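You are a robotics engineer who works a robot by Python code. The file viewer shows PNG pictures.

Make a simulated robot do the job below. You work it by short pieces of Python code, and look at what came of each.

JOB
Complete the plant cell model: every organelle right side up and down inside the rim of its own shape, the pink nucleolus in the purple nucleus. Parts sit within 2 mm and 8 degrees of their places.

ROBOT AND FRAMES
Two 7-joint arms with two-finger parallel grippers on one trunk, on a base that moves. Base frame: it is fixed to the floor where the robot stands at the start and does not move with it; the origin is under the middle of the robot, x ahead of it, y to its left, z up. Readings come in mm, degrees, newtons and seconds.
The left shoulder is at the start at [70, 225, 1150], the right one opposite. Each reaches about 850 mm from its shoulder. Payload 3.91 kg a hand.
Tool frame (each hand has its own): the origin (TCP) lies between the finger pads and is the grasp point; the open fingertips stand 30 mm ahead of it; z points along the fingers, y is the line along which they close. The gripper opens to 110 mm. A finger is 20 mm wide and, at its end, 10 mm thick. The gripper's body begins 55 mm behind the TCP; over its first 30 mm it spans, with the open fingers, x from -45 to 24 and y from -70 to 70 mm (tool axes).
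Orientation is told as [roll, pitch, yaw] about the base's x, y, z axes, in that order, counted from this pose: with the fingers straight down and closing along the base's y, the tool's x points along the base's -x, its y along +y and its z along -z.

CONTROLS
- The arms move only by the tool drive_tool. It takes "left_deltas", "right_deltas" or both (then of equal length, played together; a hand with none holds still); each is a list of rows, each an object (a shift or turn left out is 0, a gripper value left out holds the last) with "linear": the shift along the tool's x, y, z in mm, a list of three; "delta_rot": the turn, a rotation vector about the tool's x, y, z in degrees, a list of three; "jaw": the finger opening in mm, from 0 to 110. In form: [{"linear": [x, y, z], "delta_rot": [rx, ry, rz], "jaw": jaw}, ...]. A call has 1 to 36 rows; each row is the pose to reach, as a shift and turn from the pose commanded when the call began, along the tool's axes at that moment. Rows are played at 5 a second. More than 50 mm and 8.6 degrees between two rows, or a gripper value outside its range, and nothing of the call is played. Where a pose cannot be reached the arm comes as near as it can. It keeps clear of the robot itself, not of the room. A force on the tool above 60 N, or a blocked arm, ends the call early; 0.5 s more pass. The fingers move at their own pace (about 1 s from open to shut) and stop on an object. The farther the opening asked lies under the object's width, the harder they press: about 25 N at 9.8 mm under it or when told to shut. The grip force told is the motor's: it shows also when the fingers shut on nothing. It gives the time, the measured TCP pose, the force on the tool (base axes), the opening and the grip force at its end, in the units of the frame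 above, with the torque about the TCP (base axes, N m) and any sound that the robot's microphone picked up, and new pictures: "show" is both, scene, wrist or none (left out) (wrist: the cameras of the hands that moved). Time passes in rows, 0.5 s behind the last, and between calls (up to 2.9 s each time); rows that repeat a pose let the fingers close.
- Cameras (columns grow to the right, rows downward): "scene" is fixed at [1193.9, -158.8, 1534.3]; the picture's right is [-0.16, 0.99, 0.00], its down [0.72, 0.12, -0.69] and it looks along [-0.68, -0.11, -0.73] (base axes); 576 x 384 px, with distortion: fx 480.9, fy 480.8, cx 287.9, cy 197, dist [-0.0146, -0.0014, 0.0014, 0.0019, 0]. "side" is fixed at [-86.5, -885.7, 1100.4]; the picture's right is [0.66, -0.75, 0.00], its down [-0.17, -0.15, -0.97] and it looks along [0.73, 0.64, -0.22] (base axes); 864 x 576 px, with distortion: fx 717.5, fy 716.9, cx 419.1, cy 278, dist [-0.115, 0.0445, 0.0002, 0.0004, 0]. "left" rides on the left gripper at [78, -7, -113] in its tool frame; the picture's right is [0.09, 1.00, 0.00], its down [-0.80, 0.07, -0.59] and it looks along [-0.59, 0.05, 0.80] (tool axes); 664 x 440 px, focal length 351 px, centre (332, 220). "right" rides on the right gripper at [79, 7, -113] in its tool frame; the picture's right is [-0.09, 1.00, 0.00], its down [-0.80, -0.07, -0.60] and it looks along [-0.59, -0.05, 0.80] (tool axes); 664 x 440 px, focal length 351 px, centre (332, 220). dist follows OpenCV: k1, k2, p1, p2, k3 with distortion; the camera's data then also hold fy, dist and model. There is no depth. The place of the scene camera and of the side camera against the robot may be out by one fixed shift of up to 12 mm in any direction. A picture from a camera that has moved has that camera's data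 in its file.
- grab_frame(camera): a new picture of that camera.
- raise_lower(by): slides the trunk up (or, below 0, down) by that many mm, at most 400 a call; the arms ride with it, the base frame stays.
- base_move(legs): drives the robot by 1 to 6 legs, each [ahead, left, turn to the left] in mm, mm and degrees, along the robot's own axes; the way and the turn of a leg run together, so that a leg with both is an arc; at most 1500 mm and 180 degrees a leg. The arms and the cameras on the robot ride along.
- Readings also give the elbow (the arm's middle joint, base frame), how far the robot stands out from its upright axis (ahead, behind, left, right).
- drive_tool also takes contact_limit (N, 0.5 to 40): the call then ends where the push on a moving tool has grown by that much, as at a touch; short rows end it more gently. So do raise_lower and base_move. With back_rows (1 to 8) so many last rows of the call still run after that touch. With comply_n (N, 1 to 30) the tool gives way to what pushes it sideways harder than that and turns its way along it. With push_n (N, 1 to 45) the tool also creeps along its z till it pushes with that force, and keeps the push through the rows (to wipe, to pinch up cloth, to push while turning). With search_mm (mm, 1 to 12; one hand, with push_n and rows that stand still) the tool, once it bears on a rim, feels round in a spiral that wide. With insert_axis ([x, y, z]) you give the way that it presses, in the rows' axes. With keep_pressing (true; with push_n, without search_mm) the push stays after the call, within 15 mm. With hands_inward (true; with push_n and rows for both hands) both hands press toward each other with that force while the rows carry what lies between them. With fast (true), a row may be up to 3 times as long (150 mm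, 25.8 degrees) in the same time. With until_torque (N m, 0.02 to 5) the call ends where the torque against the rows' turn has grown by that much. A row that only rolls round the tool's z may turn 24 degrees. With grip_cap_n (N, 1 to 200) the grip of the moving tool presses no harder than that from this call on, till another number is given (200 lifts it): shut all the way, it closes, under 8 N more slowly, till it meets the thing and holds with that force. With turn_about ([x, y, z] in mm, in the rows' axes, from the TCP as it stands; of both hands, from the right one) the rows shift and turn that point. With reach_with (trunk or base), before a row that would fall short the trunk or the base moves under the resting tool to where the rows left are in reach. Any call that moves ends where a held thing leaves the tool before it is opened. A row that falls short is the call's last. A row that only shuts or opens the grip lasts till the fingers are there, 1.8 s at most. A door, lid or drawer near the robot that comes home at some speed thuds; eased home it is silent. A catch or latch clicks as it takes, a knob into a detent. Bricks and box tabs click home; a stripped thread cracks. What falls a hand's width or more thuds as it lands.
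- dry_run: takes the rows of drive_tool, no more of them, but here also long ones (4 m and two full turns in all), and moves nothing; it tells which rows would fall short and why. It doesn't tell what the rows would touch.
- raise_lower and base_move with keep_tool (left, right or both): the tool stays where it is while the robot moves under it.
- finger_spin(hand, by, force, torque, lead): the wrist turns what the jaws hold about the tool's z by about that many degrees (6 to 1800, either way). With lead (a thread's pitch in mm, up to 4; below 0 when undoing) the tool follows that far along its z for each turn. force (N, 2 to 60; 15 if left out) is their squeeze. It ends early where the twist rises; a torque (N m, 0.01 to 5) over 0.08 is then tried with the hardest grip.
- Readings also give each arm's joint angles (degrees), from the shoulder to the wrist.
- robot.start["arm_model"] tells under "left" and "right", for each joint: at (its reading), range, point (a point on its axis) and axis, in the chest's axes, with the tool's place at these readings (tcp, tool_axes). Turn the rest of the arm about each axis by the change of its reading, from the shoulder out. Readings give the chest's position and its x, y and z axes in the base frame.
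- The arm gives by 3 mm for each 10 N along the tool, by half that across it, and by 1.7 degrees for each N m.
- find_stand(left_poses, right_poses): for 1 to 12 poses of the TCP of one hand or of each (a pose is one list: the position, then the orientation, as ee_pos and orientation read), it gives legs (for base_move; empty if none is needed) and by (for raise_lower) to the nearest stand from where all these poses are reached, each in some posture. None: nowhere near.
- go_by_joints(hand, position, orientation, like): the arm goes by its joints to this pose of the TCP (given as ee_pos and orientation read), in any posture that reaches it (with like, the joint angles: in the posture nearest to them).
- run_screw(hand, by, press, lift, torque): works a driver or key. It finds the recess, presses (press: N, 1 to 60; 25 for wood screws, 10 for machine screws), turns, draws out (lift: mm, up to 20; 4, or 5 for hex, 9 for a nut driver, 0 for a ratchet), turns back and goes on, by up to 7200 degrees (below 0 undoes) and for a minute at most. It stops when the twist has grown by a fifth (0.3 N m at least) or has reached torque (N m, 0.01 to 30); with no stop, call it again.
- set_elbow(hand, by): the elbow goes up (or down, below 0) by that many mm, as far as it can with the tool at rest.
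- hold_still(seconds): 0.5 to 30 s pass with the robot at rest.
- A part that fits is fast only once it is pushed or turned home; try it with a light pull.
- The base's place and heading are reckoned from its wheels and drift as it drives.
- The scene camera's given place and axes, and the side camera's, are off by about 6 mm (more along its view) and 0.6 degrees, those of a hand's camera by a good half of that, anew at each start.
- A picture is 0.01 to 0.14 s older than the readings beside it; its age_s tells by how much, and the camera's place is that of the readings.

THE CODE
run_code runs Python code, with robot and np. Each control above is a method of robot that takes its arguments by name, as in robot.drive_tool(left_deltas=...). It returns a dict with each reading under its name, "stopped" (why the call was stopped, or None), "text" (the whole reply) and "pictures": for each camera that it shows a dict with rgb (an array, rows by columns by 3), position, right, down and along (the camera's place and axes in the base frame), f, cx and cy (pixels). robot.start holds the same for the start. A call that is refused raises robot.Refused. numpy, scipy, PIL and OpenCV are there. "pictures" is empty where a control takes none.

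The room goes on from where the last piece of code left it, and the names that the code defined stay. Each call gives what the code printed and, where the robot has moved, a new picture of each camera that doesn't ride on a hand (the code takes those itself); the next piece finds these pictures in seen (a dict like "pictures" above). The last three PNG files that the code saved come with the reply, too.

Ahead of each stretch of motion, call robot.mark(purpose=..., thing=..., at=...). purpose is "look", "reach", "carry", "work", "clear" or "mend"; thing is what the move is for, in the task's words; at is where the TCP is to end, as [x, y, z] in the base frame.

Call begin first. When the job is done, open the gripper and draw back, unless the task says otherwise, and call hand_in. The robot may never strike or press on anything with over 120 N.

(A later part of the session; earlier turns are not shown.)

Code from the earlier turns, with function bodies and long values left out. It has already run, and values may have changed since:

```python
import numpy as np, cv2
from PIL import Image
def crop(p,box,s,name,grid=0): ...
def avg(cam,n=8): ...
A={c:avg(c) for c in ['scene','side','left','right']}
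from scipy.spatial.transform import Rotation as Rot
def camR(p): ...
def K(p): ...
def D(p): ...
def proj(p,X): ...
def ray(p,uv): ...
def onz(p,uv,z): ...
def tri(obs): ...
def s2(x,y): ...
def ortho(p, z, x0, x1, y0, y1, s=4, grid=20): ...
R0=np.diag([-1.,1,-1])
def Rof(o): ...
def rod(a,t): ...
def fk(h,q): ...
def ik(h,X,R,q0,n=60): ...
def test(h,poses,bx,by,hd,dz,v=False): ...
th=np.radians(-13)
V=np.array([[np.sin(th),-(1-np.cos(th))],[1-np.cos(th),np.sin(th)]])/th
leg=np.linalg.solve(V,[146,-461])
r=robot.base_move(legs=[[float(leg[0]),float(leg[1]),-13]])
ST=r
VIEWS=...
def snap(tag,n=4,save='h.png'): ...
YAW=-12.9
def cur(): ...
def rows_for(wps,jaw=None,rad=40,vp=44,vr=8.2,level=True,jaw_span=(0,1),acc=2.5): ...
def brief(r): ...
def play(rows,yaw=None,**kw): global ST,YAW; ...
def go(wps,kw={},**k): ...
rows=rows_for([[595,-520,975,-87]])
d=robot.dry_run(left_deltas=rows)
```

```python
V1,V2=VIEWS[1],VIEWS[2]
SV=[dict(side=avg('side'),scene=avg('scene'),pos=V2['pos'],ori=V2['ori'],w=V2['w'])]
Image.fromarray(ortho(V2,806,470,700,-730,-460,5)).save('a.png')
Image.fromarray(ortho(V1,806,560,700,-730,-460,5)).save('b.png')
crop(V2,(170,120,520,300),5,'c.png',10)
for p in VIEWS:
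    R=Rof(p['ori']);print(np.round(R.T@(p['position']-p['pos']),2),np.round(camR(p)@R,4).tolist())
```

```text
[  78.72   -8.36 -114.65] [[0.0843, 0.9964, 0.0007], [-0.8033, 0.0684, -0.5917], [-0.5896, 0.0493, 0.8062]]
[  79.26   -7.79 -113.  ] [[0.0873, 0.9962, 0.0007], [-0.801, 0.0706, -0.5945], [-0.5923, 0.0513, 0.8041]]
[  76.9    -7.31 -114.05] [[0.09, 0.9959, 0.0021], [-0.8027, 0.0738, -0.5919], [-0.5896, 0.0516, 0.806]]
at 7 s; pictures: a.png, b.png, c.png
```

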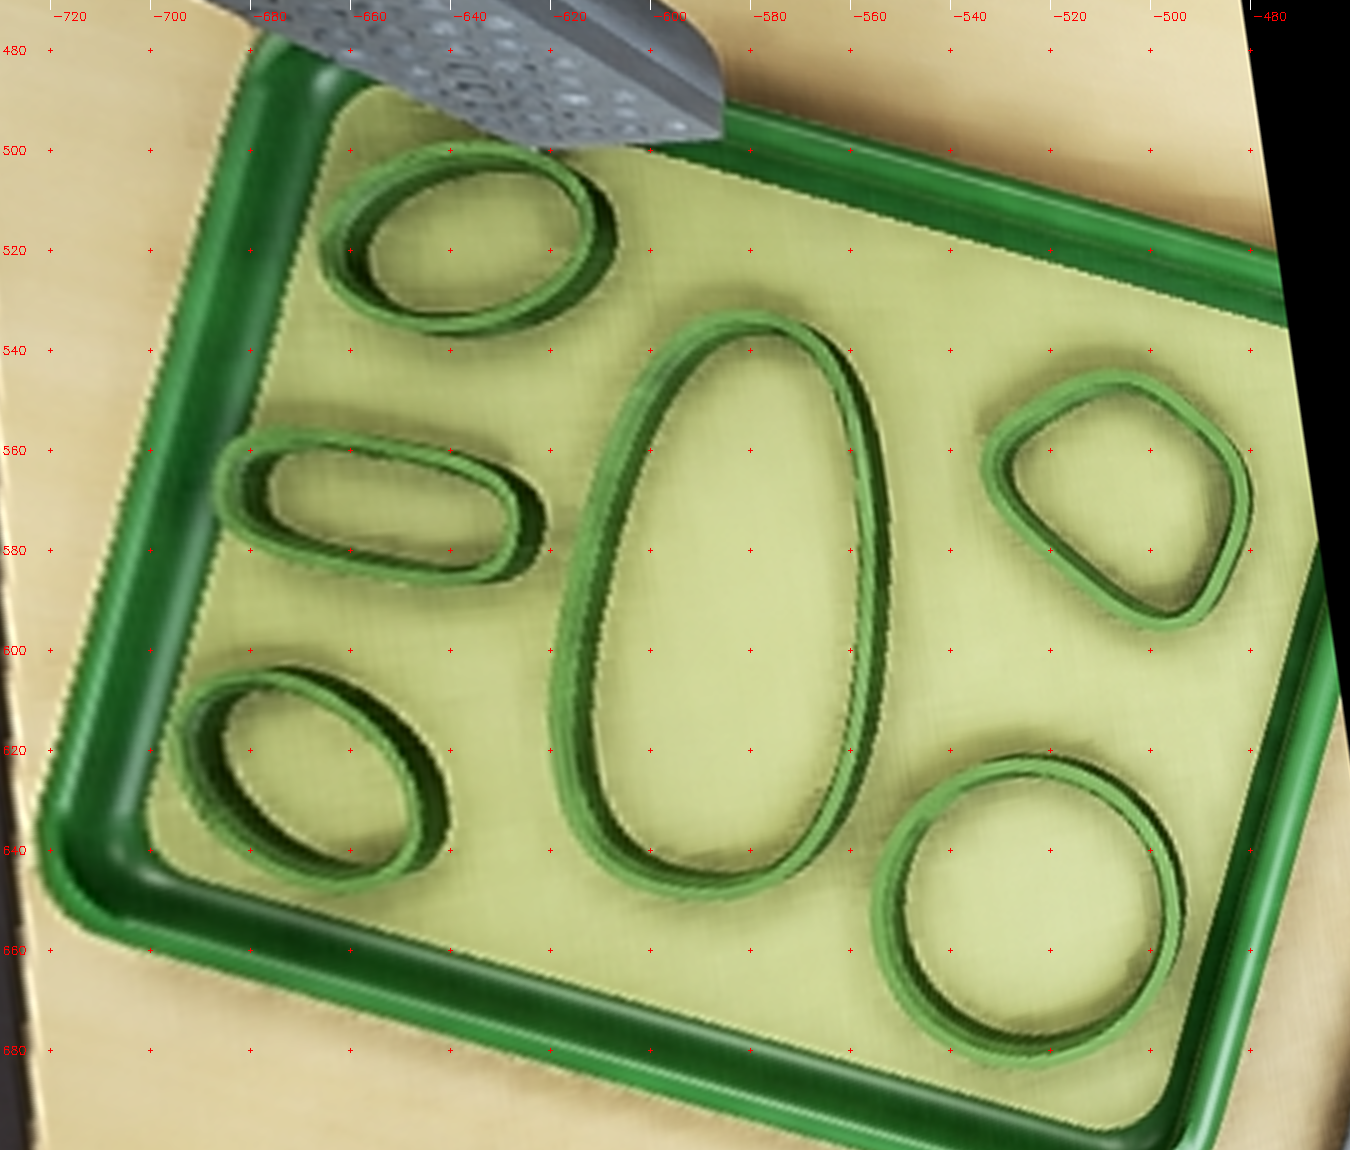

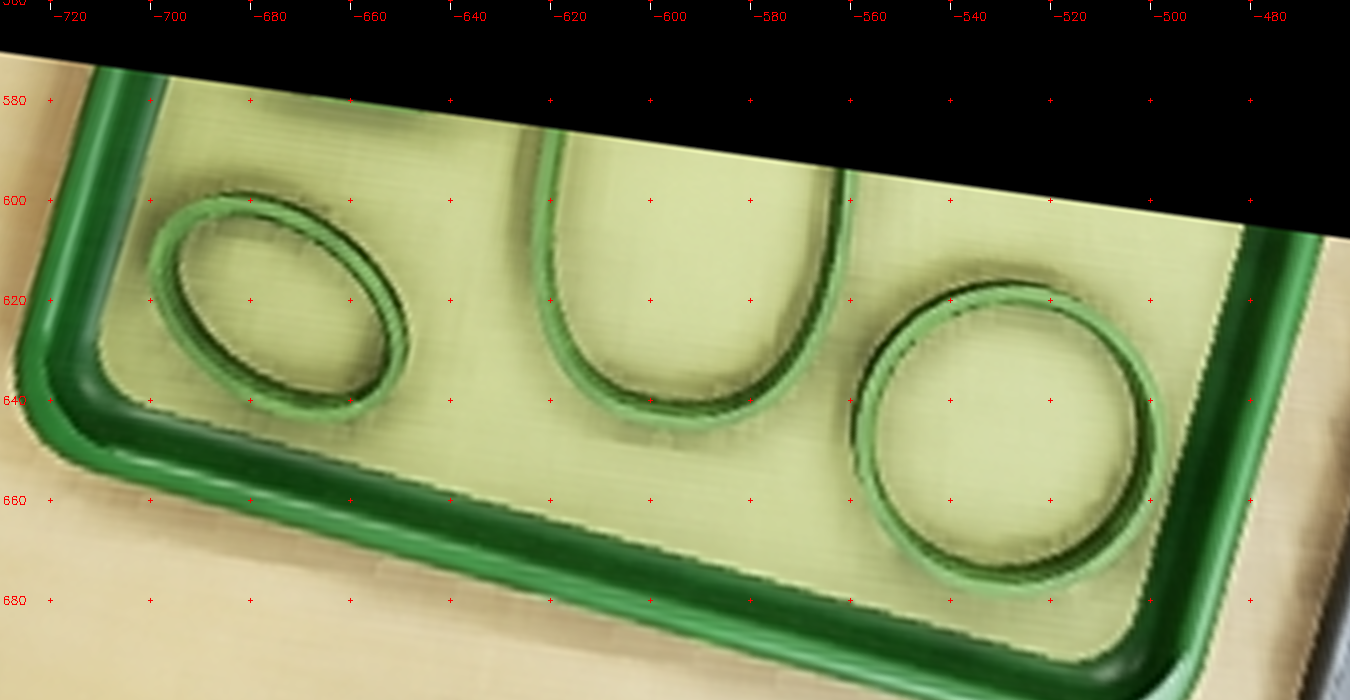

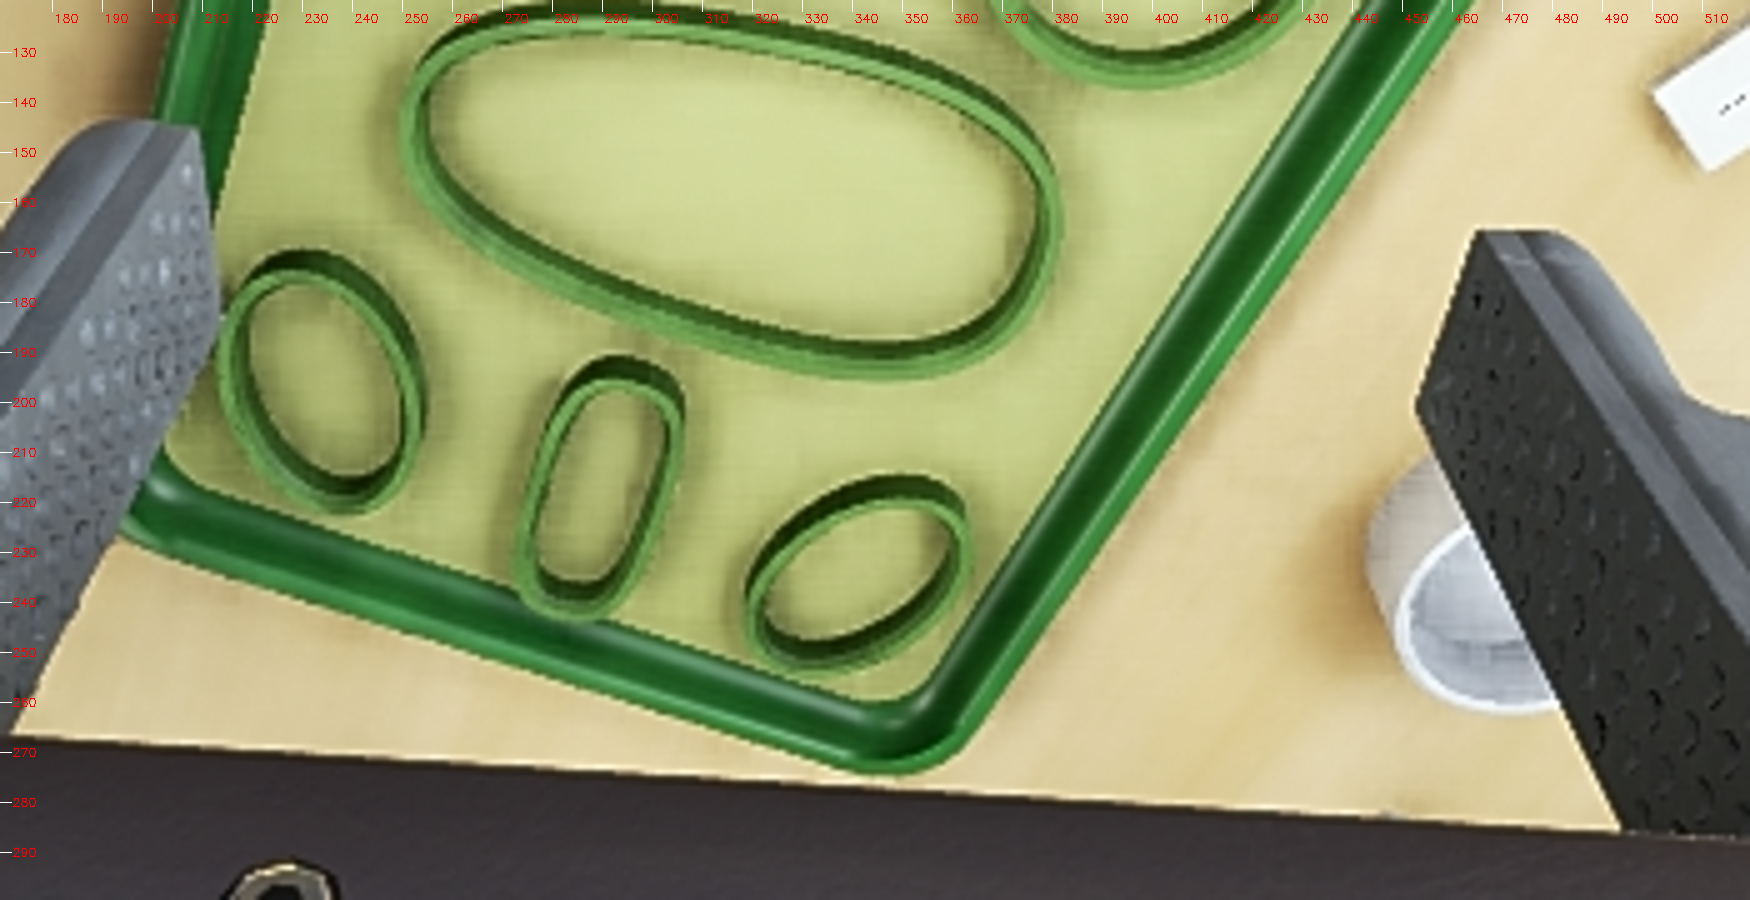

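```python
# log of commanded steps, to average out the noise of the readings
LOG=[dict(row=None,pos=V1['pos'],ori=V1['ori']),dict(row=rows[-1],pos=V2['pos'],ori=V2['ori'])]
V1['k']=0;V2['k']=1;SV[0]['k']=1
def play(rows,yaw=None,**kw):
    global ST,YAW
    r=robot.drive_tool(left_deltas=rows,**kw);ST=r
    if yaw is not None: YAW=yaw
    LOG.append(dict(row=rows[-1] if r['stopped'] is None and not any(k in kw for k in ('push_n','comply_n')) else None,pos=np.array(r['left_ee_pos']),ori=np.array(r['left_orientation'])))
    brief(r);return r
def snap(tag,n=4,save='h.png'):
    p=avg('left',n);p['tag']=tag;p['pos']=np.array(ST['left_ee_pos']);p['ori']=np.array(ST['left_orientation']);p['w']=ST['left_width'];p['k']=len(LOG)-1;VIEWS.append(p)
    SV.append(dict(side=avg('side',3),scene=avg('scene',3),pos=p['pos'],ori=p['ori'],w=p['w'],k=p['k'],tag=tag))
    if save: Image.fromarray(p['rgb']).resize((1328,880),Image.BICUBIC).save(save)
    return p
print(onz(V1,[(626,77.3),(644.5,80.5)],817),onz(A['scene'],[s2(880,521),s2(921,538)],817))
rows=rows_for([[695,-272,892,-86]],jaw=80);d=robot.dry_run(left_deltas=rows);print(len(rows),d['text'])
if 'every row' in d['text']:
    play(rows,-86);V3=snap('v3')
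```

```text
[[ 696.39705949 -312.43329684  817.        ]
 [ 702.40329386 -292.25553793  817.        ]] [[ 693.31401578 -312.10280135  817.        ]
 [ 699.50741117 -291.72968959  817.        ]]
9 every row is in reach
stopped None time_s=9.5 ee_pos=[693.2, -273.9, 892.3] orientation=[-0.3, -0.3, -86.1] force=[0.4, 0.7, -0.7] wrist_torque=[0.02, 0.04, -0.01] width=79.9 gripper_force=0.0 joint angles=[122.1, 50.1, -133.3, 99.8, -69.0, 17.0, 62.0] chest position=[152.7, -462.3, 1149.7]
  > left joints allow a turn about the tool's z of: [230.0, -110.0]
at 10 s; pictures: scene, side, h.png
```

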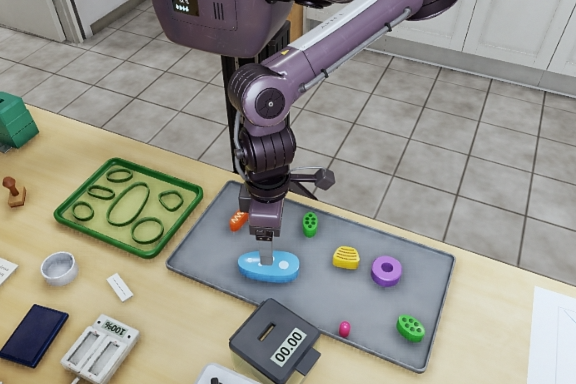

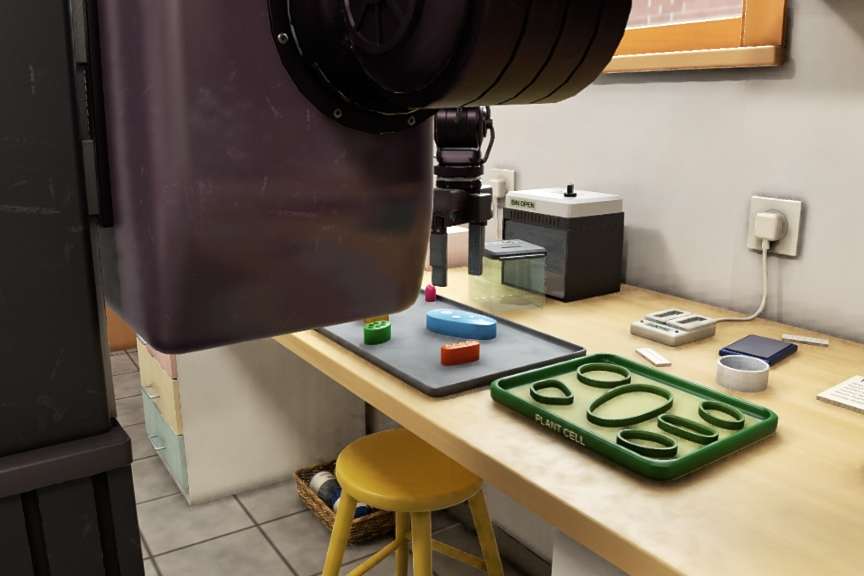

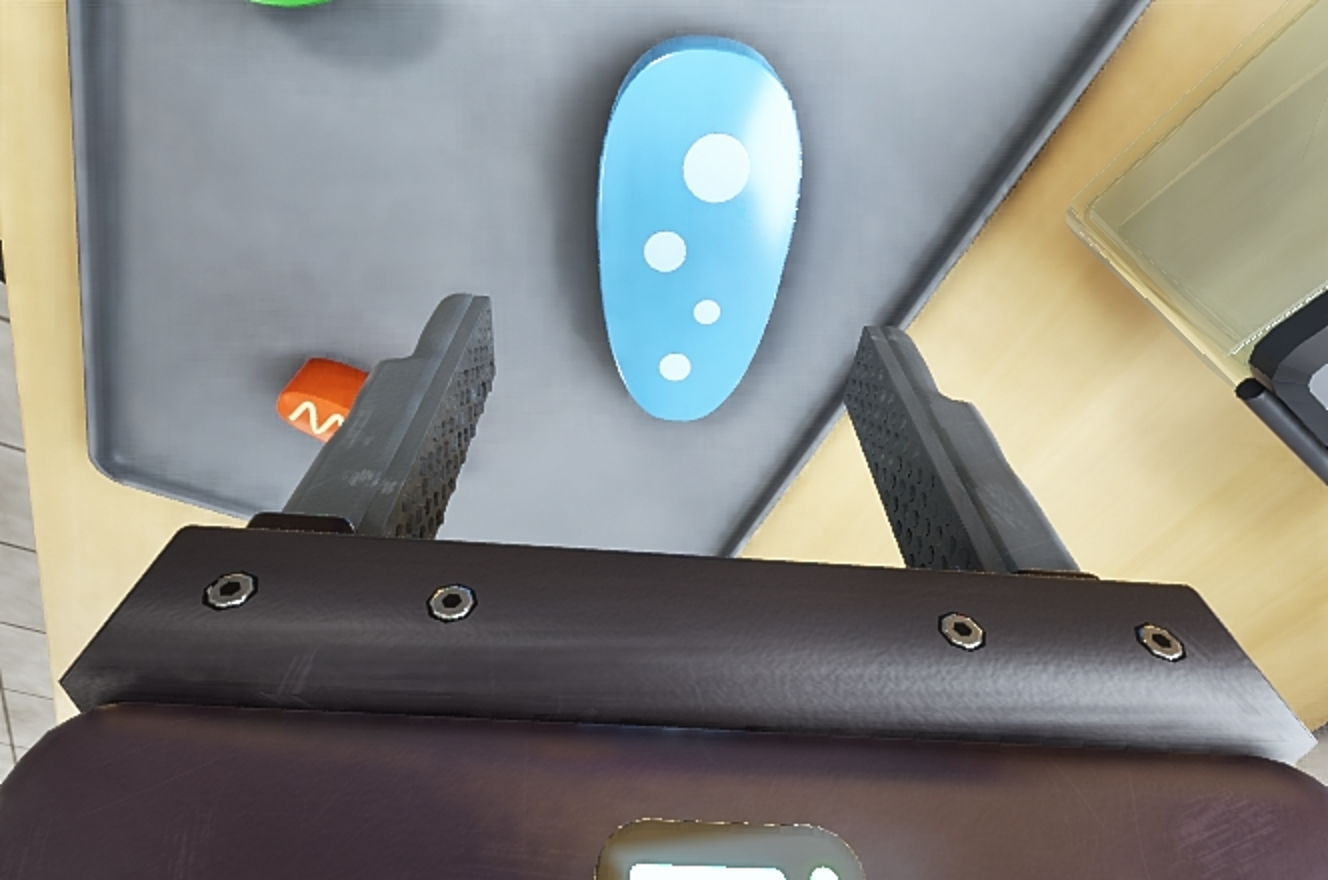

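```python
Rs=[];ts=[]
for p in VIEWS:
    R=Rof(p['ori']);ts.append(R.T@(p['position']-p['pos']));Rs.append(camR(p)@R)
print(np.round(ts,1));TN=np.mean(ts,0);RN=Rot.from_matrix(Rs).mean().as_matrix();print(TN,RN)
ct=dict(position=np.array([78.2,-7.3,-113.3]),right=RN[0],down=RN[1],along=RN[2],f=351,cx=331.5,cy=219.5)
for w in (109.8,79.9): print(np.round(proj(ct,[[x,y*w/2,30] for y in (-1,1) for x in (10,-10)]),1))
crop(V3,(190,130,470,230),6,'a.png',10)
Image.fromarray(ortho(V3,817,640,750,-350,-200,8,10)).save('b.png')
im=[np.array(Image.fromarray(SV[0]['side']['rgb']).crop((530,180,640,280)).resize((880,800),Image.BICUBIC)),np.array(Image.fromarray(SV[1]['side']['rgb']).crop((410,210,520,310)).resize((880,800),Image.BICUBIC))]
Image.fromarray(np.hstack(im)).save('c.png')
```

```text
[[  78.7   -8.4 -114.7]
 [  79.3   -7.8 -113. ]
 [  76.9   -7.3 -114. ]
 [  79.7   -6.3 -113.6]]
[  78.63892118   -7.45240005 -113.82115702] [[ 8.77292515e-02  9.96143959e-01  8.89607602e-04]
 [-8.02080622e-01  7.11678607e-02 -5.92960210e-01]
 [-5.90737043e-01  5.13064184e-02  8.05231270e-01]]
[[209.5 142.4]
 [214.5 182. ]
 [455.5 162.4]
 [443.3 199.3]]
[[244.  145.2]
 [246.5 184.5]
 [423.  159.8]
 [413.  197.1]]
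at 10 s; pictures: a.png, b.png, c.png
```

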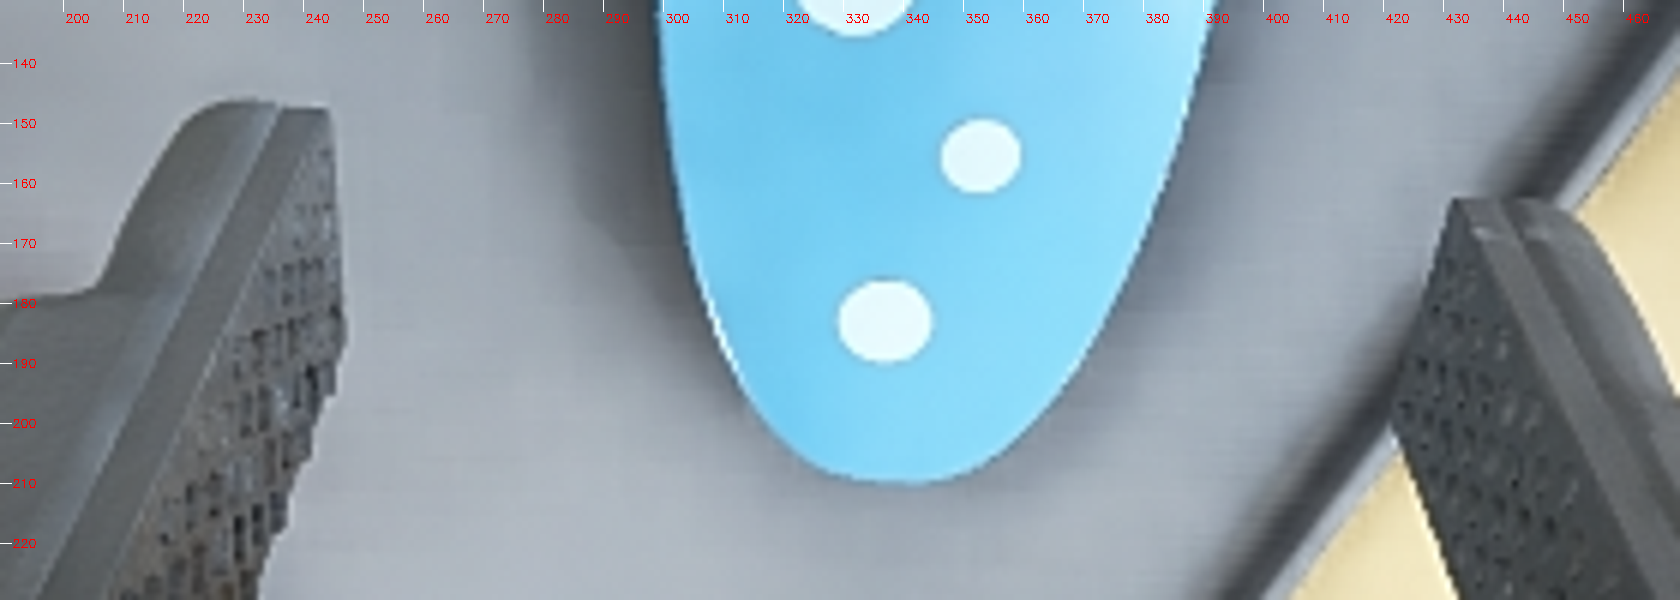

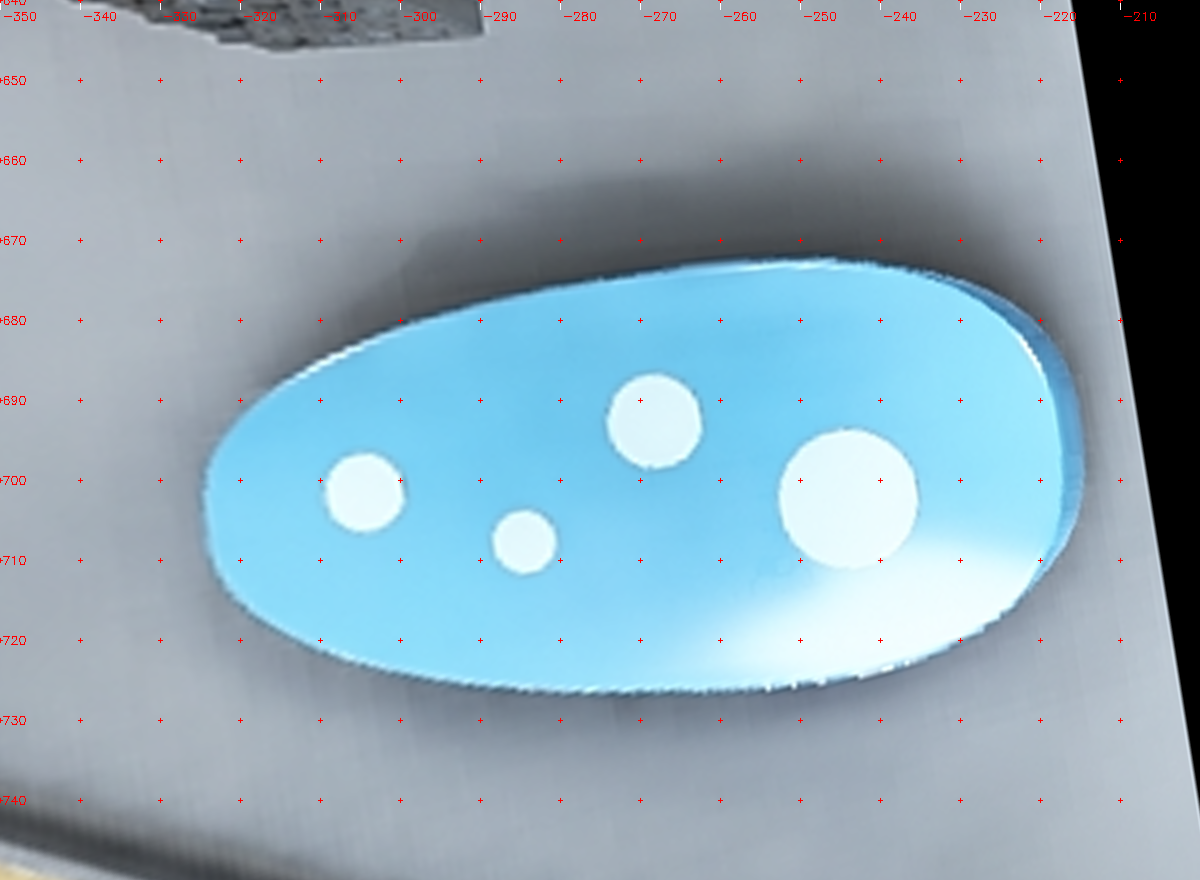

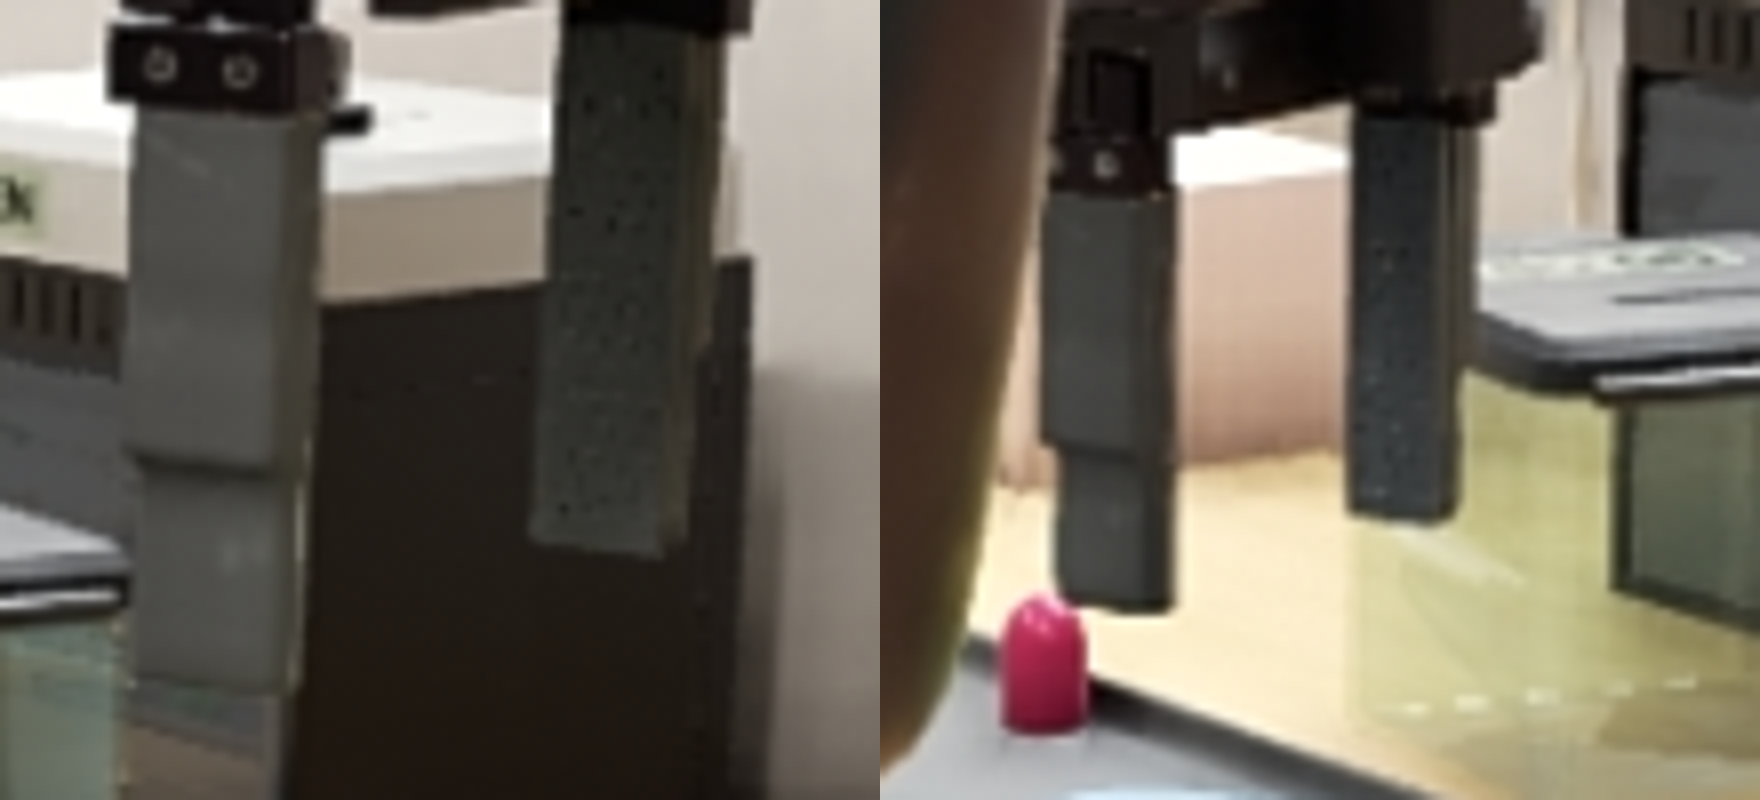

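```python
src=r'''
from scipy.ndimage import map_coordinates, gaussian_filter1d
X={};PM={};PS={}
def par(k,v,s):
    X[k]=np.array(v,float).ravel();PM[k]=X[k].copy();PS[k]=np.ones(len(X[k]))*np.array(s,float)
def rv(d):
    t=np.linalg.norm(d)
    return np.eye(3) if t<1e-12 else rod(np.array(d),np.radians(t))
def Rz(a):
    c,s=np.cos(np.radians(a)),np.sin(np.radians(a));return np.array([[c,-s,0],[s,c,0],[0,0,1.]])
class Rec(dict):
    def __init__(s,d): s.d=d;s.used=set()
    def __getitem__(s,k): s.used.add(k);return s.d[k]
RK={}
def tool(x,k):
    q=x['P%s'%k];return q[:3],rv(q[3:])@RK[k]
def cam(x,v):
    c=v['cam']
    if c=='left':
        t,R=tool(x,v['k']);h=x['he'];i=x['intr']
        return t+R@h[:3],RN@rv(h[3:]).T@R.T,(351*(1+i[0]/100),351*(1+i[0]/100),331.5,219.5,i[1]/100,0,0,0)
    p=A[c];h=x['c_'+c];return h[:3],CR[c]@rv(h[3:]).T,(p['f'],p['fy'],p['cx']-.5,p['cy']-.5)+tuple(p['dist'][:4])
CR={c:camR(A[c]) for c in ('scene','side')}
def pj(C,P):
    q=(P-C[0])@C[1].T;fx,fy,cx,cy,k1,k2,p1,p2=C[2];z=np.maximum(q[:,2],5)
    x=q[:,0]/z;y=q[:,1]/z;r2=np.minimum(x*x+y*y,2);g=1+k1*r2+k2*r2*r2
    return np.stack([fx*(x*g+2*p1*x*y+p2*(r2+2*x*x))+cx,fy*(y*g+p1*(r2+2*y*y)+2*p2*x*y)+cy],1)
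def outl0(s,sh,f):
    c,n=np.cos(f),np.sin(f)
    if sh in('nuc','nol'): return np.stack([s[0]*c,s[0]*n],1)
    r=(np.abs(c)**s[2]+np.abs(n)**s[2])**(-1/s[2])
    if len(s)>5: r=r*(1+sum(s[5+2*j]*np.cos((j+2)*f)+s[6+2*j]*np.sin((j+2)*f) for j in range((len(s)-5)//2))/100)
    u,w=r*c,r*n
    return np.stack([s[0]*u*(1+s[4]*w),s[1]*w*(1+s[3]*u)],1)
def outl(x,sh,f):
    s=x['S'+sh];m=len(f);o=outl0(s,sh,np.r_[f,f+1e-3,f-1e-3]);p=o[:m];t=o[m:2*m]-o[2*m:];t/=np.linalg.norm(t,axis=1,keepdims=True)
    return p,np.stack([t[:,1],-t[:,0]],1)
def opose(x,v,o):
    q=x[o]
    if o[0]=='H':
        t,R=tool(x,v['k']);return t+R@q[:3],R@R0@rv([q[3],q[4],0])@Rz(q[5])
    if o[0]=='F': return q[:3],rv([q[3],q[4],0])@Rz(q[5])
    return np.array([q[0],q[1],x['ztray'][0] if o[0]=='T' else x['zcell'][0]]),Rz(q[2])
def shp(o): return o[2:5]
def hgt(x,sh): return x['hnol'][0] if sh=='nol' else x['h'][0]+x['dh'+sh][0]
def c3(p,z): return np.c_[p,np.ones(len(p))*z]
def contour(x,v,o,e,f,C):
    t,R=opose(x,v,o);sh=shp(o);cl=R.T@(C[0]-t)
    if e[0]=='d':
        d=x['D%s%s'%(sh,e[1:])];n=np.stack([np.cos(f),np.sin(f)],1);P=c3(d[:2]+d[2]*n,hgt(x,sh)+.1)
    else:
        p,n=outl(x,sh,f)
        if o[0]=='R':
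            ci,co,h,ct=x['rim'];off,z={'ob':(co,0),'ot':(co,h),'on':(co,h),'ib':(ci,0),'it':(ct,h)}[e];P=c3(p+off*n,z)
        else:
            h=hgt(x,sh);r=x['bev'][0 if e=='t' else 1] if not(sh=='nol' and e=='t') else x['Snol'][0]*.98
            Q=c3(p-r*n,h-r if e=='t' else r);d=cl-Q;a=(d[:,:2]*n).sum(1);b=d[:,2];L=np.hypot(a,b)
            P=Q+r*np.c_[n*(b/L)[:,None],-a/L]
    d=cl-P;fac=(d[:,:2]*n).sum(1)/d[:,2]
    return P@R.T+t,c3(n,0)@R.T,fac
FF=np.linspace(0,2*np.pi,360,endpoint=False)
def fill(m,uv,val=1):
    uv=np.clip(uv,-2000,3000);cv2.fillConvexPoly(m,cv2.convexHull(np.round(uv*8).astype(np.int32)),val,cv2.LINE_8,3)
def box(a,b): return np.array([[i,j,k] for i in(a[0],b[0]) for j in(a[1],b[1]) for k in(a[2],b[2])],float)
def omask(v,o,C):
    m=np.zeros(v['rgb'].shape[:2],np.uint8);t,R=opose(X,v,o);p,n=outl(X,shp(o),FF[::4]);w=lambda P:pj(C,P@R.T+t)
    if ((t-C[0])@C[1].T)[2]<30: return m
    if o[0]=='R':
        ci,co,h,_=X['rim'];U=np.array([w(c3(p+c*n,z)) for c in(ci,co) for z in(0,h)])
        for i in range(len(p)): fill(m,np.r_[U[:,i],U[:,i-1]])
    else: fill(m,w(np.r_[c3(p,0),c3(p,hgt(X,shp(o)))]))
    return m
def gmask(v,C):
    m=np.zeros(v['rgb'].shape[:2],np.uint8)
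    if v['k']=='s' and v['cam']!='left': return m
    t,R=tool(X,v['k']);w=v['w']/2
    for s in(-1,1):
        fill(m,pj(C,box((-10.5,s*w,-55),(10.5,s*(w+12),30))@R.T+t));fill(m,pj(C,box((-11.5,s*w,-55),(11.5,s*(w+19),8))@R.T+t))
    if v['cam']=='left': cv2.fillPoly(m,[np.array([(0,340),(60,248),(118,252),(120,262),(600,286),(664,360),(664,440),(0,440)])],1)
    else:
        fill(m,pj(C,box((-48,-75,-300),(35,75,-45))@R.T+t));fill(m,pj(C,box((20,-32,-150),(105,20,-95))@R.T+t))
        if v['cam']=='side': m[:358,:440]=1
    return m
def wallmask(v,C):
    m=np.zeros(v['rgb'].shape[:2],np.uint8)
    if 'WALL' not in globals(): return m
    c,a,hx,hy,th,h=WALL;R=Rz(a);t=np.r_[c,X['zcell'][0]]
    if ((t-C[0])@C[1].T)[2]<30: return m
    for s in(-1,1):
        for u in np.linspace(-1,.9,20):
            for b in(box((s*hx,u*hy,0),(s*(hx+th),(u+.1)*hy,h)),box((u*hx,s*hy,0),((u+.1)*hx,s*(hy+th),h))):
                P=b@R.T+t
                if ((P-C[0])@C[1].T)[:,2].min()>20: fill(m,pj(C,P))
    return m
def measure(v,rng=3):
    C=cam(X,v);img=v['rgb'].astype(float);H,W=img.shape[:2];v['obs']={}
    M={o:omask(v,o,C) for o in v['objs']};G=gmask(v,C);WM=wallmask(v,C)
    for o in v['objs']:
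        if not M[o].any() or o in v.get('skip',()): continue
        bad=G.copy()
        for o2 in M:
            if o2!=o and not(o[0] in 'HCF' and o2[0]=='R') and not o[0]=='H': bad|=M[o2]
        if o[0]=='R': bad|=WM
        bad=cv2.dilate(bad,np.ones((5,5),np.uint8));sh=shp(o)
        if o[0]=='R': es={'left':['ob','ot','ib','it','on'],'side':['ob','ib'],'scene':['ob','ot','ib']}[v['cam']]
        else:
            es=['t']+([] if o[0] in'CF' else['b'])
            if v['cam']=='left' or (v['cam']=='scene' and sh!='chl'): es+=['d'+k[4:] for k in X if k.startswith('D'+sh)]
        for e in es:
            P,N,fac=contour(X,v,o,e,FF,C);uv=pj(C,P);s=np.r_[0,np.cumsum(np.linalg.norm(np.diff(uv,axis=0),axis=1))]
            if s[-1]>3000 or s[-1]<12: continue
            f=np.interp(np.arange(0,s[-1],max(2.5,s[-1]/110)),s,FF);P,N,fac=contour(X,v,o,e,f,C);uv=pj(C,P)
            T=pj(C,P+np.cross([0,0,1],N)*.1)-uv;T/=np.linalg.norm(T,axis=1,keepdims=True);n=np.c_[T[:,1],-T[:,0]];n*=np.sign(((pj(C,P+N*.1)-uv)*n).sum(1))[:,None]
            ok={'ob':fac>.16,'ot':fac<-.03,'on':fac>.3,'ib':fac<-.16,'it':fac>.33,'t':fac<-.02,'b':fac>.06}.get(e,np.ones(len(f),bool))
            ok=ok&(uv[:,0]>5)&(uv[:,0]<W-6)&(uv[:,1]>5)&(uv[:,1]<H-6)
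            ok[ok]&=bad[np.round(uv[ok,1]).astype(int),np.round(uv[ok,0]).astype(int)]==0
            if ok.sum()<3: continue
            f,uv,n,T=f[ok],uv[ok],n[ok],T[ok];ss=np.arange(-rng-2,rng+2.01,.25)
            pr=0
            for dt in(-1,0,1):
                Q=uv[:,None]+ss[None,:,None]*n[:,None]+dt*T[:,None]
                pr=pr+np.stack([map_coordinates(img[...,c],[Q[...,1],Q[...,0]],order=1,mode='nearest') for c in range(3)],-1)/3
            g=gaussian_filter1d(pr,2,axis=1,order=1)*4
            if o[0]=='R': sg=(.6*g[...,0]+.4*g[...,1])*(1 if e in('ob','ot') else -1)
            elif e[0]=='d': sg=np.linalg.norm(g,axis=2)/1.7
            else:
                cv={'vac':(-1,.2,.8),'mit':(1,-.4,-.6),'chl':(-.8,1,-.2),'gol':(.7,.3,-1),'nuc':(.3,-1,.7),'nol':(1,-1,0)}[sh]
                sg=np.linalg.norm(g,axis=2)/1.7*np.where(g@np.array(cv)<1,1,.4)
            sc=sg*np.exp(-.5*(ss/(rng*.9))**2);pk=np.zeros_like(sg,bool);pk[:,1:-1]=(sg[:,1:-1]>=sg[:,:-2])&(sg[:,1:-1]>sg[:,2:]);sc[~pk]=0;sc[:,np.abs(ss)>rng]=0
            i=np.clip(sc.argmax(1),1,len(ss)-2);j=np.arange(len(i));a,b,c=sg[j,i-1],sg[j,i],sg[j,i+1];d=ss[i]+.25*np.clip(.5*(a-c)/(a-2*b+c-1e-9),-1,1);ok=(sc.max(1)>0)&(b>6)
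            if ok.sum()>2: v['obs'][o,e]=(f[ok],(uv+d[:,None]*n)[ok],n[ok])
def eres(x,v,o,e):
    f,uv,n=v['obs'][o,e];C=cam(x,v);return ((pj(C,contour(x,v,o,e,f,C)[0])-uv)*n).sum(1)
EXTRA=[]
def solve(views,free=None,it=3,c=.6,verbose=False):
    blocks=[((lambda x,v=v,oe=oe:eres(x,v,*oe)),v.get('sig',.7)) for v in views for oe in v['obs']]+[(b,None) for b in EXTRA]
    keys=[k for k in X if free is None or free(k)];ix={};n=0
    for k in keys: ix[k]=n;n+=len(X[k])
    for _ in range(it):
        w=np.concatenate([1/PS[k]**2 for k in keys]);Hs=np.diag(w);g=w*np.concatenate([X[k]-PM[k] for k in keys])
        for b,sig in blocks:
            rec=Rec(X);r=b(rec);J=[];I=[]
            for k in rec.used:
                if k not in ix: continue
                for j in range(len(X[k])):
                    if PS[k][j]<1e-4: continue
                    s=X[k][j];X[k][j]=s+1e-4;J.append((b(X)-r)/1e-4);X[k][j]=s;I.append(ix[k]+j)
            if not I: continue
            J=np.array(J);ww=np.ones(len(r)) if sig is None else 1/(1+(r/c)**2)/sig**2
            Hs[np.ix_(I,I)]+=(J*ww)@J.T;g[I]+=(J*ww)@r
        d=-np.linalg.solve(Hs,g)
        for k in keys: X[k]+=d[ix[k]:ix[k]+len(X[k])]
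    sd=np.sqrt(np.diag(np.linalg.inv(Hs)))
    for k in keys: SD[k]=sd[ix[k]:ix[k]+len(X[k])]
SD={}
def show(*ks):
    for k in X:
        if k.startswith(ks): print(k,np.round(X[k],2).tolist(),'+-',np.round(SD.get(k,PS[k]),2).tolist()[:6])
def rms(v):
    r=np.concatenate([eres(X,v,*oe) for oe in v['obs']]+[[0]]);return v['cam'],v['k'],len(r),round(float(np.median(np.abs(r))*1.48),2)
def draw(v,bx=None,s=4,name=None):
    C=cam(X,v);H,W=v['rgb'].shape[:2];bx=bx or(0,0,W,H);bx=[int(b) for b in bx]
    a=np.array(Image.fromarray(v['rgb']).crop(bx).resize(((bx[2]-bx[0])*s,(bx[3]-bx[1])*s),Image.BICUBIC));tr=lambda u:tuple(int(t) for t in np.round(((u-bx[:2]+.5)*s-.5)*4))
    for (o,e),(f,uv,n) in v['obs'].items():
        for u,m in zip(pj(C,contour(X,v,o,e,f,C)[0]),uv):
            cv2.line(a,tr(u),tr(m),(0,0,255),1,cv2.LINE_AA,2);cv2.circle(a,tr(u),5,(255,0,0),-1,cv2.LINE_AA,2)
    if name: Image.fromarray(a).save(name)
    return a
def addpose(k,pos,ori,p=None,loose=False):
    RK[k]=Rof(ori);par('P%s'%k,np.r_[pos,0,0,0],[6,6,1.2,.15,.15,.6] if loose else [1,1,1,.15,.15,.15])
    if p is not None and not loose:
        Rt=camR(p).T@RN;pc=np.array(p['position'])
        def b(x):
            t,R=tool(x,k);return np.r_[(t+R@np.array([78.2,-7.3,-113.3])-pc)/1.,Rot.from_matrix(R@Rt.T).as_rotvec(degrees=True)/.15]
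        EXTRA.append(b)
def pcam(v):
    C=cam(X,v);return dict(position=C[0],right=C[1][0],down=C[1][1],along=C[1][2],f=C[2][0],fy=C[2][1],cx=C[2][2],cy=C[2][3],dist=np.r_[C[2][4:],0],rgb=v['rgb'])
'''
open('fit.py','w').write(src);exec(src)
par('he',[78.2,-7.3,-113.3,0,0,0],[3,3,3,.4,.4,.4]);par('intr',[0,0],[.7,1])
for c in('scene','side'): par('c_'+c,np.r_[A[c]['position'],0,0,0],[9,9,9,.6,.6,.7])
par('ztray',797,10);par('zcell',798,10);par('h',20,3);par('hnol',27,4);par('rim',[1.2,4.2,8,1.8],[1,1,3,1]);par('bev',[1,.5],[.5,.4])
for sh in('vac','mit','chl','gol','nuc'): par('dh'+sh,0,.5)
fo=[0]*8;fs=[.3]*8
par('Svac',[55,27.5,2.4,.15,0]+fo,[3,3,.5,.2,.02]+fs);par('Smit',[26,10,3,0,0]+fo,[3,3,.7,.01,.01]+fs);par('Schl',[24,14,2,0,0]+fo,[3,3,.3,.005,.005]+[.2]*8)
par('Sgol',[21,16.5,3,0,.25]+fo,[3,3,.7,.01,.2]+[1]*8);par('Snuc',26,3);par('Snol',8.5,2)
for k,q in dict(T_vac=(697,-274,94),T_mit=(593,-351,-20),T_chl1=(586,-212,5),T_chl2=(779,-22,58),T_gol=(652,-137,-91),R_vac=(588,-590,-7),R_mit=(568,-660,80),R_chlA=(514,-642,108),R_chlB=(622,-673,55),R_gol=(566,-508,-142)).items(): par(k,q,[20,20,20])
for k,q in dict(T_nuc=(671,-63,0),T_nol=(795,-128,0),R_nuc=(649,-527,0)).items(): par(k,q,[20,20,1e-5])
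for i,(a,b,r_) in enumerate([(702.3,-244,8.7),(692.6,-268.2,5.9),(707.7,-284.5,4),(701.6,-304.5,5)]):
    par('Dvac%d'%i,np.r_[(Rz(94).T@[a-700.5,b+271,0])[:2]*1.02,r_*1.02],[3,3,1])
par('Dnuc0',[0,0,10.2],[.5,.5,1])
OBJ=[k for k in X if k[:2] in('T_','R_')]
addpose('s',VIEWS[0]['pos'],VIEWS[0]['ori'],loose=True)
VS=[dict(cam='left',k='s',rgb=VIEWS[0]['rgb'],w=109.8,objs=list(OBJ))]+[dict(cam=c,k='s',rgb=A[c]['rgb'],w=109.8,objs=list(OBJ),sig=1.) for c in('scene','side')]
for p in VIEWS[1:]:
    addpose(p['k'],p['pos'],p['ori'],p);VS.append(dict(cam='left',k=p['k'],rgb=p['rgb'],w=p['w'],objs=list(OBJ)))
par('fing',[10,.5,30],[.5,.7,.5])
def fb(x):
    h=x['he'];i=x['intr'];C=(h[:3],RN@rv(h[3:]).T,(351*(1+i[0]/100),)*2+(331.5,219.5,i[1]/100,0,0,0));a,g,z=x['fing']
    P=np.array([[xx*a,y*(w/2+g),z] for w in(109.8,79.9) for y in(-1,1) for xx in(1,-1)])
    return ((pj(C,P)-[(208.8,144.8),(213.8,184),(464.8,165.5),(452.5,201.5),(244.6,147.6),(247.3,186),(431.7,162.5),(421,199.5)])/.8).ravel()
EXTRA.append(fb)
# rough start from point matches
def pm(v,o,loc,uv):
    def b(x):
        t,R=opose(x,v,o);l=loc(x);return (pj(cam(x,v),(R@l+t)[None])[0]-uv)/1.
    return b
top=lambda x:np.array([0,0,x['h'][0]]);rt=lambda x:np.array([0,0,x['rim'][2]]);dv=lambda i:(lambda x:np.r_[x['Dvac%d'%i][:2],x['h'][0]])
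L0,SC,SI,W1,W2,W3=VS
T=[pm(SC,'T_nuc',top,s2(1428,549)),pm(SI,'T_nuc',top,(347.8,295)),pm(L0,'T_nuc',top,(304.5,190.7)),pm(SC,'T_chl1',top,s2(1121,364)),pm(SI,'T_chl1',top,(377,324)),pm(L0,'T_chl1',top,(172.5,117)),
pm(SC,'T_chl2',top,s2(1527,779)),pm(SI,'T_chl2',top,(377,279.5)),pm(L0,'T_chl2',top,(329.5,256)),pm(SC,'T_mit',top,s2(836,339)),pm(SI,'T_mit',top,(460,344.5)),pm(L0,'T_mit',top,(44.5,112)),
pm(SC,'R_nuc',rt,s2(471,398)),pm(SI,'R_nuc',rt,(603.5,371.5)),pm(W1,'R_nuc',rt,proj(V1,[648,-528,806])[0]),pm(W2,'R_nuc',rt,proj(V2,[652.5,-525,806])[0]),
pm(SC,'R_chlB',rt,(82,209.5)),pm(SI,'R_chlB',rt,(721,411)),pm(W1,'R_chlB',rt,proj(V1,[621.5,-674.7,806])[0]),pm(W2,'R_chlB',rt,proj(V2,[626,-670.5,806])[0]),
pm(SC,'R_chlA',rt,(119,173.5)),pm(SI,'R_chlA',rt,(646.5,438.5)),pm(W2,'R_chlA',rt,proj(V2,[517,-638.5,806])[0]),
pm(W1,'T_vac',dv(3),(626,77.3)),pm(W1,'T_vac',dv(2),(644.5,80.5)),pm(L0,'T_vac',dv(3),(112,194.3)),pm(SC,'T_vac',dv(3),s2(880,521)),pm(SC,'T_vac',dv(0),s2(1015,540)),pm(SI,'T_vac',dv(0),(446.5,312)),pm(SI,'T_vac',dv(1),(455.5,316.3)),
pm(W3,'T_vac',top,proj(V3,[700.5,-271,817])[0])]+[pm(W3,'T_vac',dv(i),proj(V3,[a,b,817])[0]) for i,(a,b) in enumerate([(702.3,-244),(692.6,-268.2),(707.7,-284.5),(701.6,-304.5)])]
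n0=len(EXTRA);EXTRA+=T;solve([],it=4);print(np.round([b(X) for b in T],1).tolist());del EXTRA[n0:]
show('he','intr','c_','z','h','fing','P','T_','R_')
```

```text
[[0.1, -0.4], [-0.2, -0.0], [-0.2, 0.4], [0.1, 0.1], [0.2, 0.1], [0.0, -0.1], [-0.4, 0.1], [-0.2, -0.1], [0.2, 0.1], [0.3, 0.1], [-0.1, -0.5], [-0.3, 0.1], [-0.5, -0.3], [0.3, 0.2], [0.4, 0.2], [-0.2, -0.1], [0.1, -0.0], [0.0, -0.1], [0.2, 0.1], [-0.2, 0.2], [-0.1, 0.2], [-0.1, 0.2], [0.0, 0.1], [-0.1, -0.2], [-0.0, -0.1], [0.2, -0.3], [0.2, 0.1], [0.1, 0.2], [0.1, 0.0], [0.1, 0.2], [0.0, 0.0], [-0.1, 0.0], [0.0, -0.0], [0.1, -0.0], [0.1, 0.1]]
he [77.69, -9.04, -109.65, 0.06, -0.17, 0.05] +- [1.07, 0.74, 1.5, 0.21, 0.25, 0.16]
intr [0.24, -0.3] +- [0.59, 0.71]
c_scene [1195.87, -159.05, 1529.03, 0.0, -0.33, -0.09] +- [5.55, 5.61, 5.67, 0.33, 0.4, 0.28]
c_side [-90.05, -889.47, 1096.99, -0.0, 0.22, 0.12] +- [5.76, 3.92, 5.02, 0.23, 0.34, 0.27]
ztray [789.02] +- [3.52]
zcell [789.67] +- [3.65]
h [19.28] +- [2.88]
hnol [27.0] +- [4.0]
T_vac [698.87, -275.5, 94.08] +- [0.91, 1.19, 3.6]
T_mit [596.08, -354.79, -20.0] +- [1.57, 1.6, 20.0]
T_chl1 [589.63, -213.75, 5.0] +- [1.6, 1.62, 20.0]
T_chl2 [783.72, -21.66, 58.0] +- [2.2, 2.05, 20.0]
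T_gol [652.0, -137.0, -91.0] +- [20.0, 20.0, 20.0]
R_vac [588.0, -590.0, -7.0] +- [20.0, 20.0, 20.0]
R_mit [568.0, -660.0, 80.0] +- [20.0, 20.0, 20.0]
R_chlA [513.87, -644.01, 108.0] +- [1.56, 1.74, 20.0]
R_chlB [624.79, -677.21, 55.0] +- [1.2, 1.59, 20.0]
R_gol [566.0, -508.0, -142.0] +- [20.0, 20.0, 20.0]
T_nuc [674.44, -63.34, 0.0] +- [1.97, 1.88, 0.0]
T_nol [795.0, -128.0, 0.0] +- [20.0, 20.0, 0.0]
R_nuc [651.84, -528.14, 0.0] +- [0.97, 1.08, 0.0]
Ps [510.63, -39.74, 1081.93, -0.01, -0.0, -0.2] +- [2.49, 2.7, 1.14, 0.14, 0.15, 0.35]
P0 [636.96, -610.1, 1083.87, 0.02, -0.07, 0.01] +- [0.66, 0.68, 0.69, 0.1, 0.1, 0.1]
P1 [596.02, -522.18, 974.78, 0.04, 0.06, 0.06] +- [0.64, 0.65, 0.68, 0.1, 0.1, 0.1]
P2 [693.79, -273.22, 892.51, -0.04, -0.03, 0.04] +- [0.65, 0.69, 0.7, 0.1, 0.1, 0.11]
fing [9.69, 0.93, 29.83] +- [0.16, 0.42, 0.49]
at 10 s; pictures: none, as the robot has not moved
```

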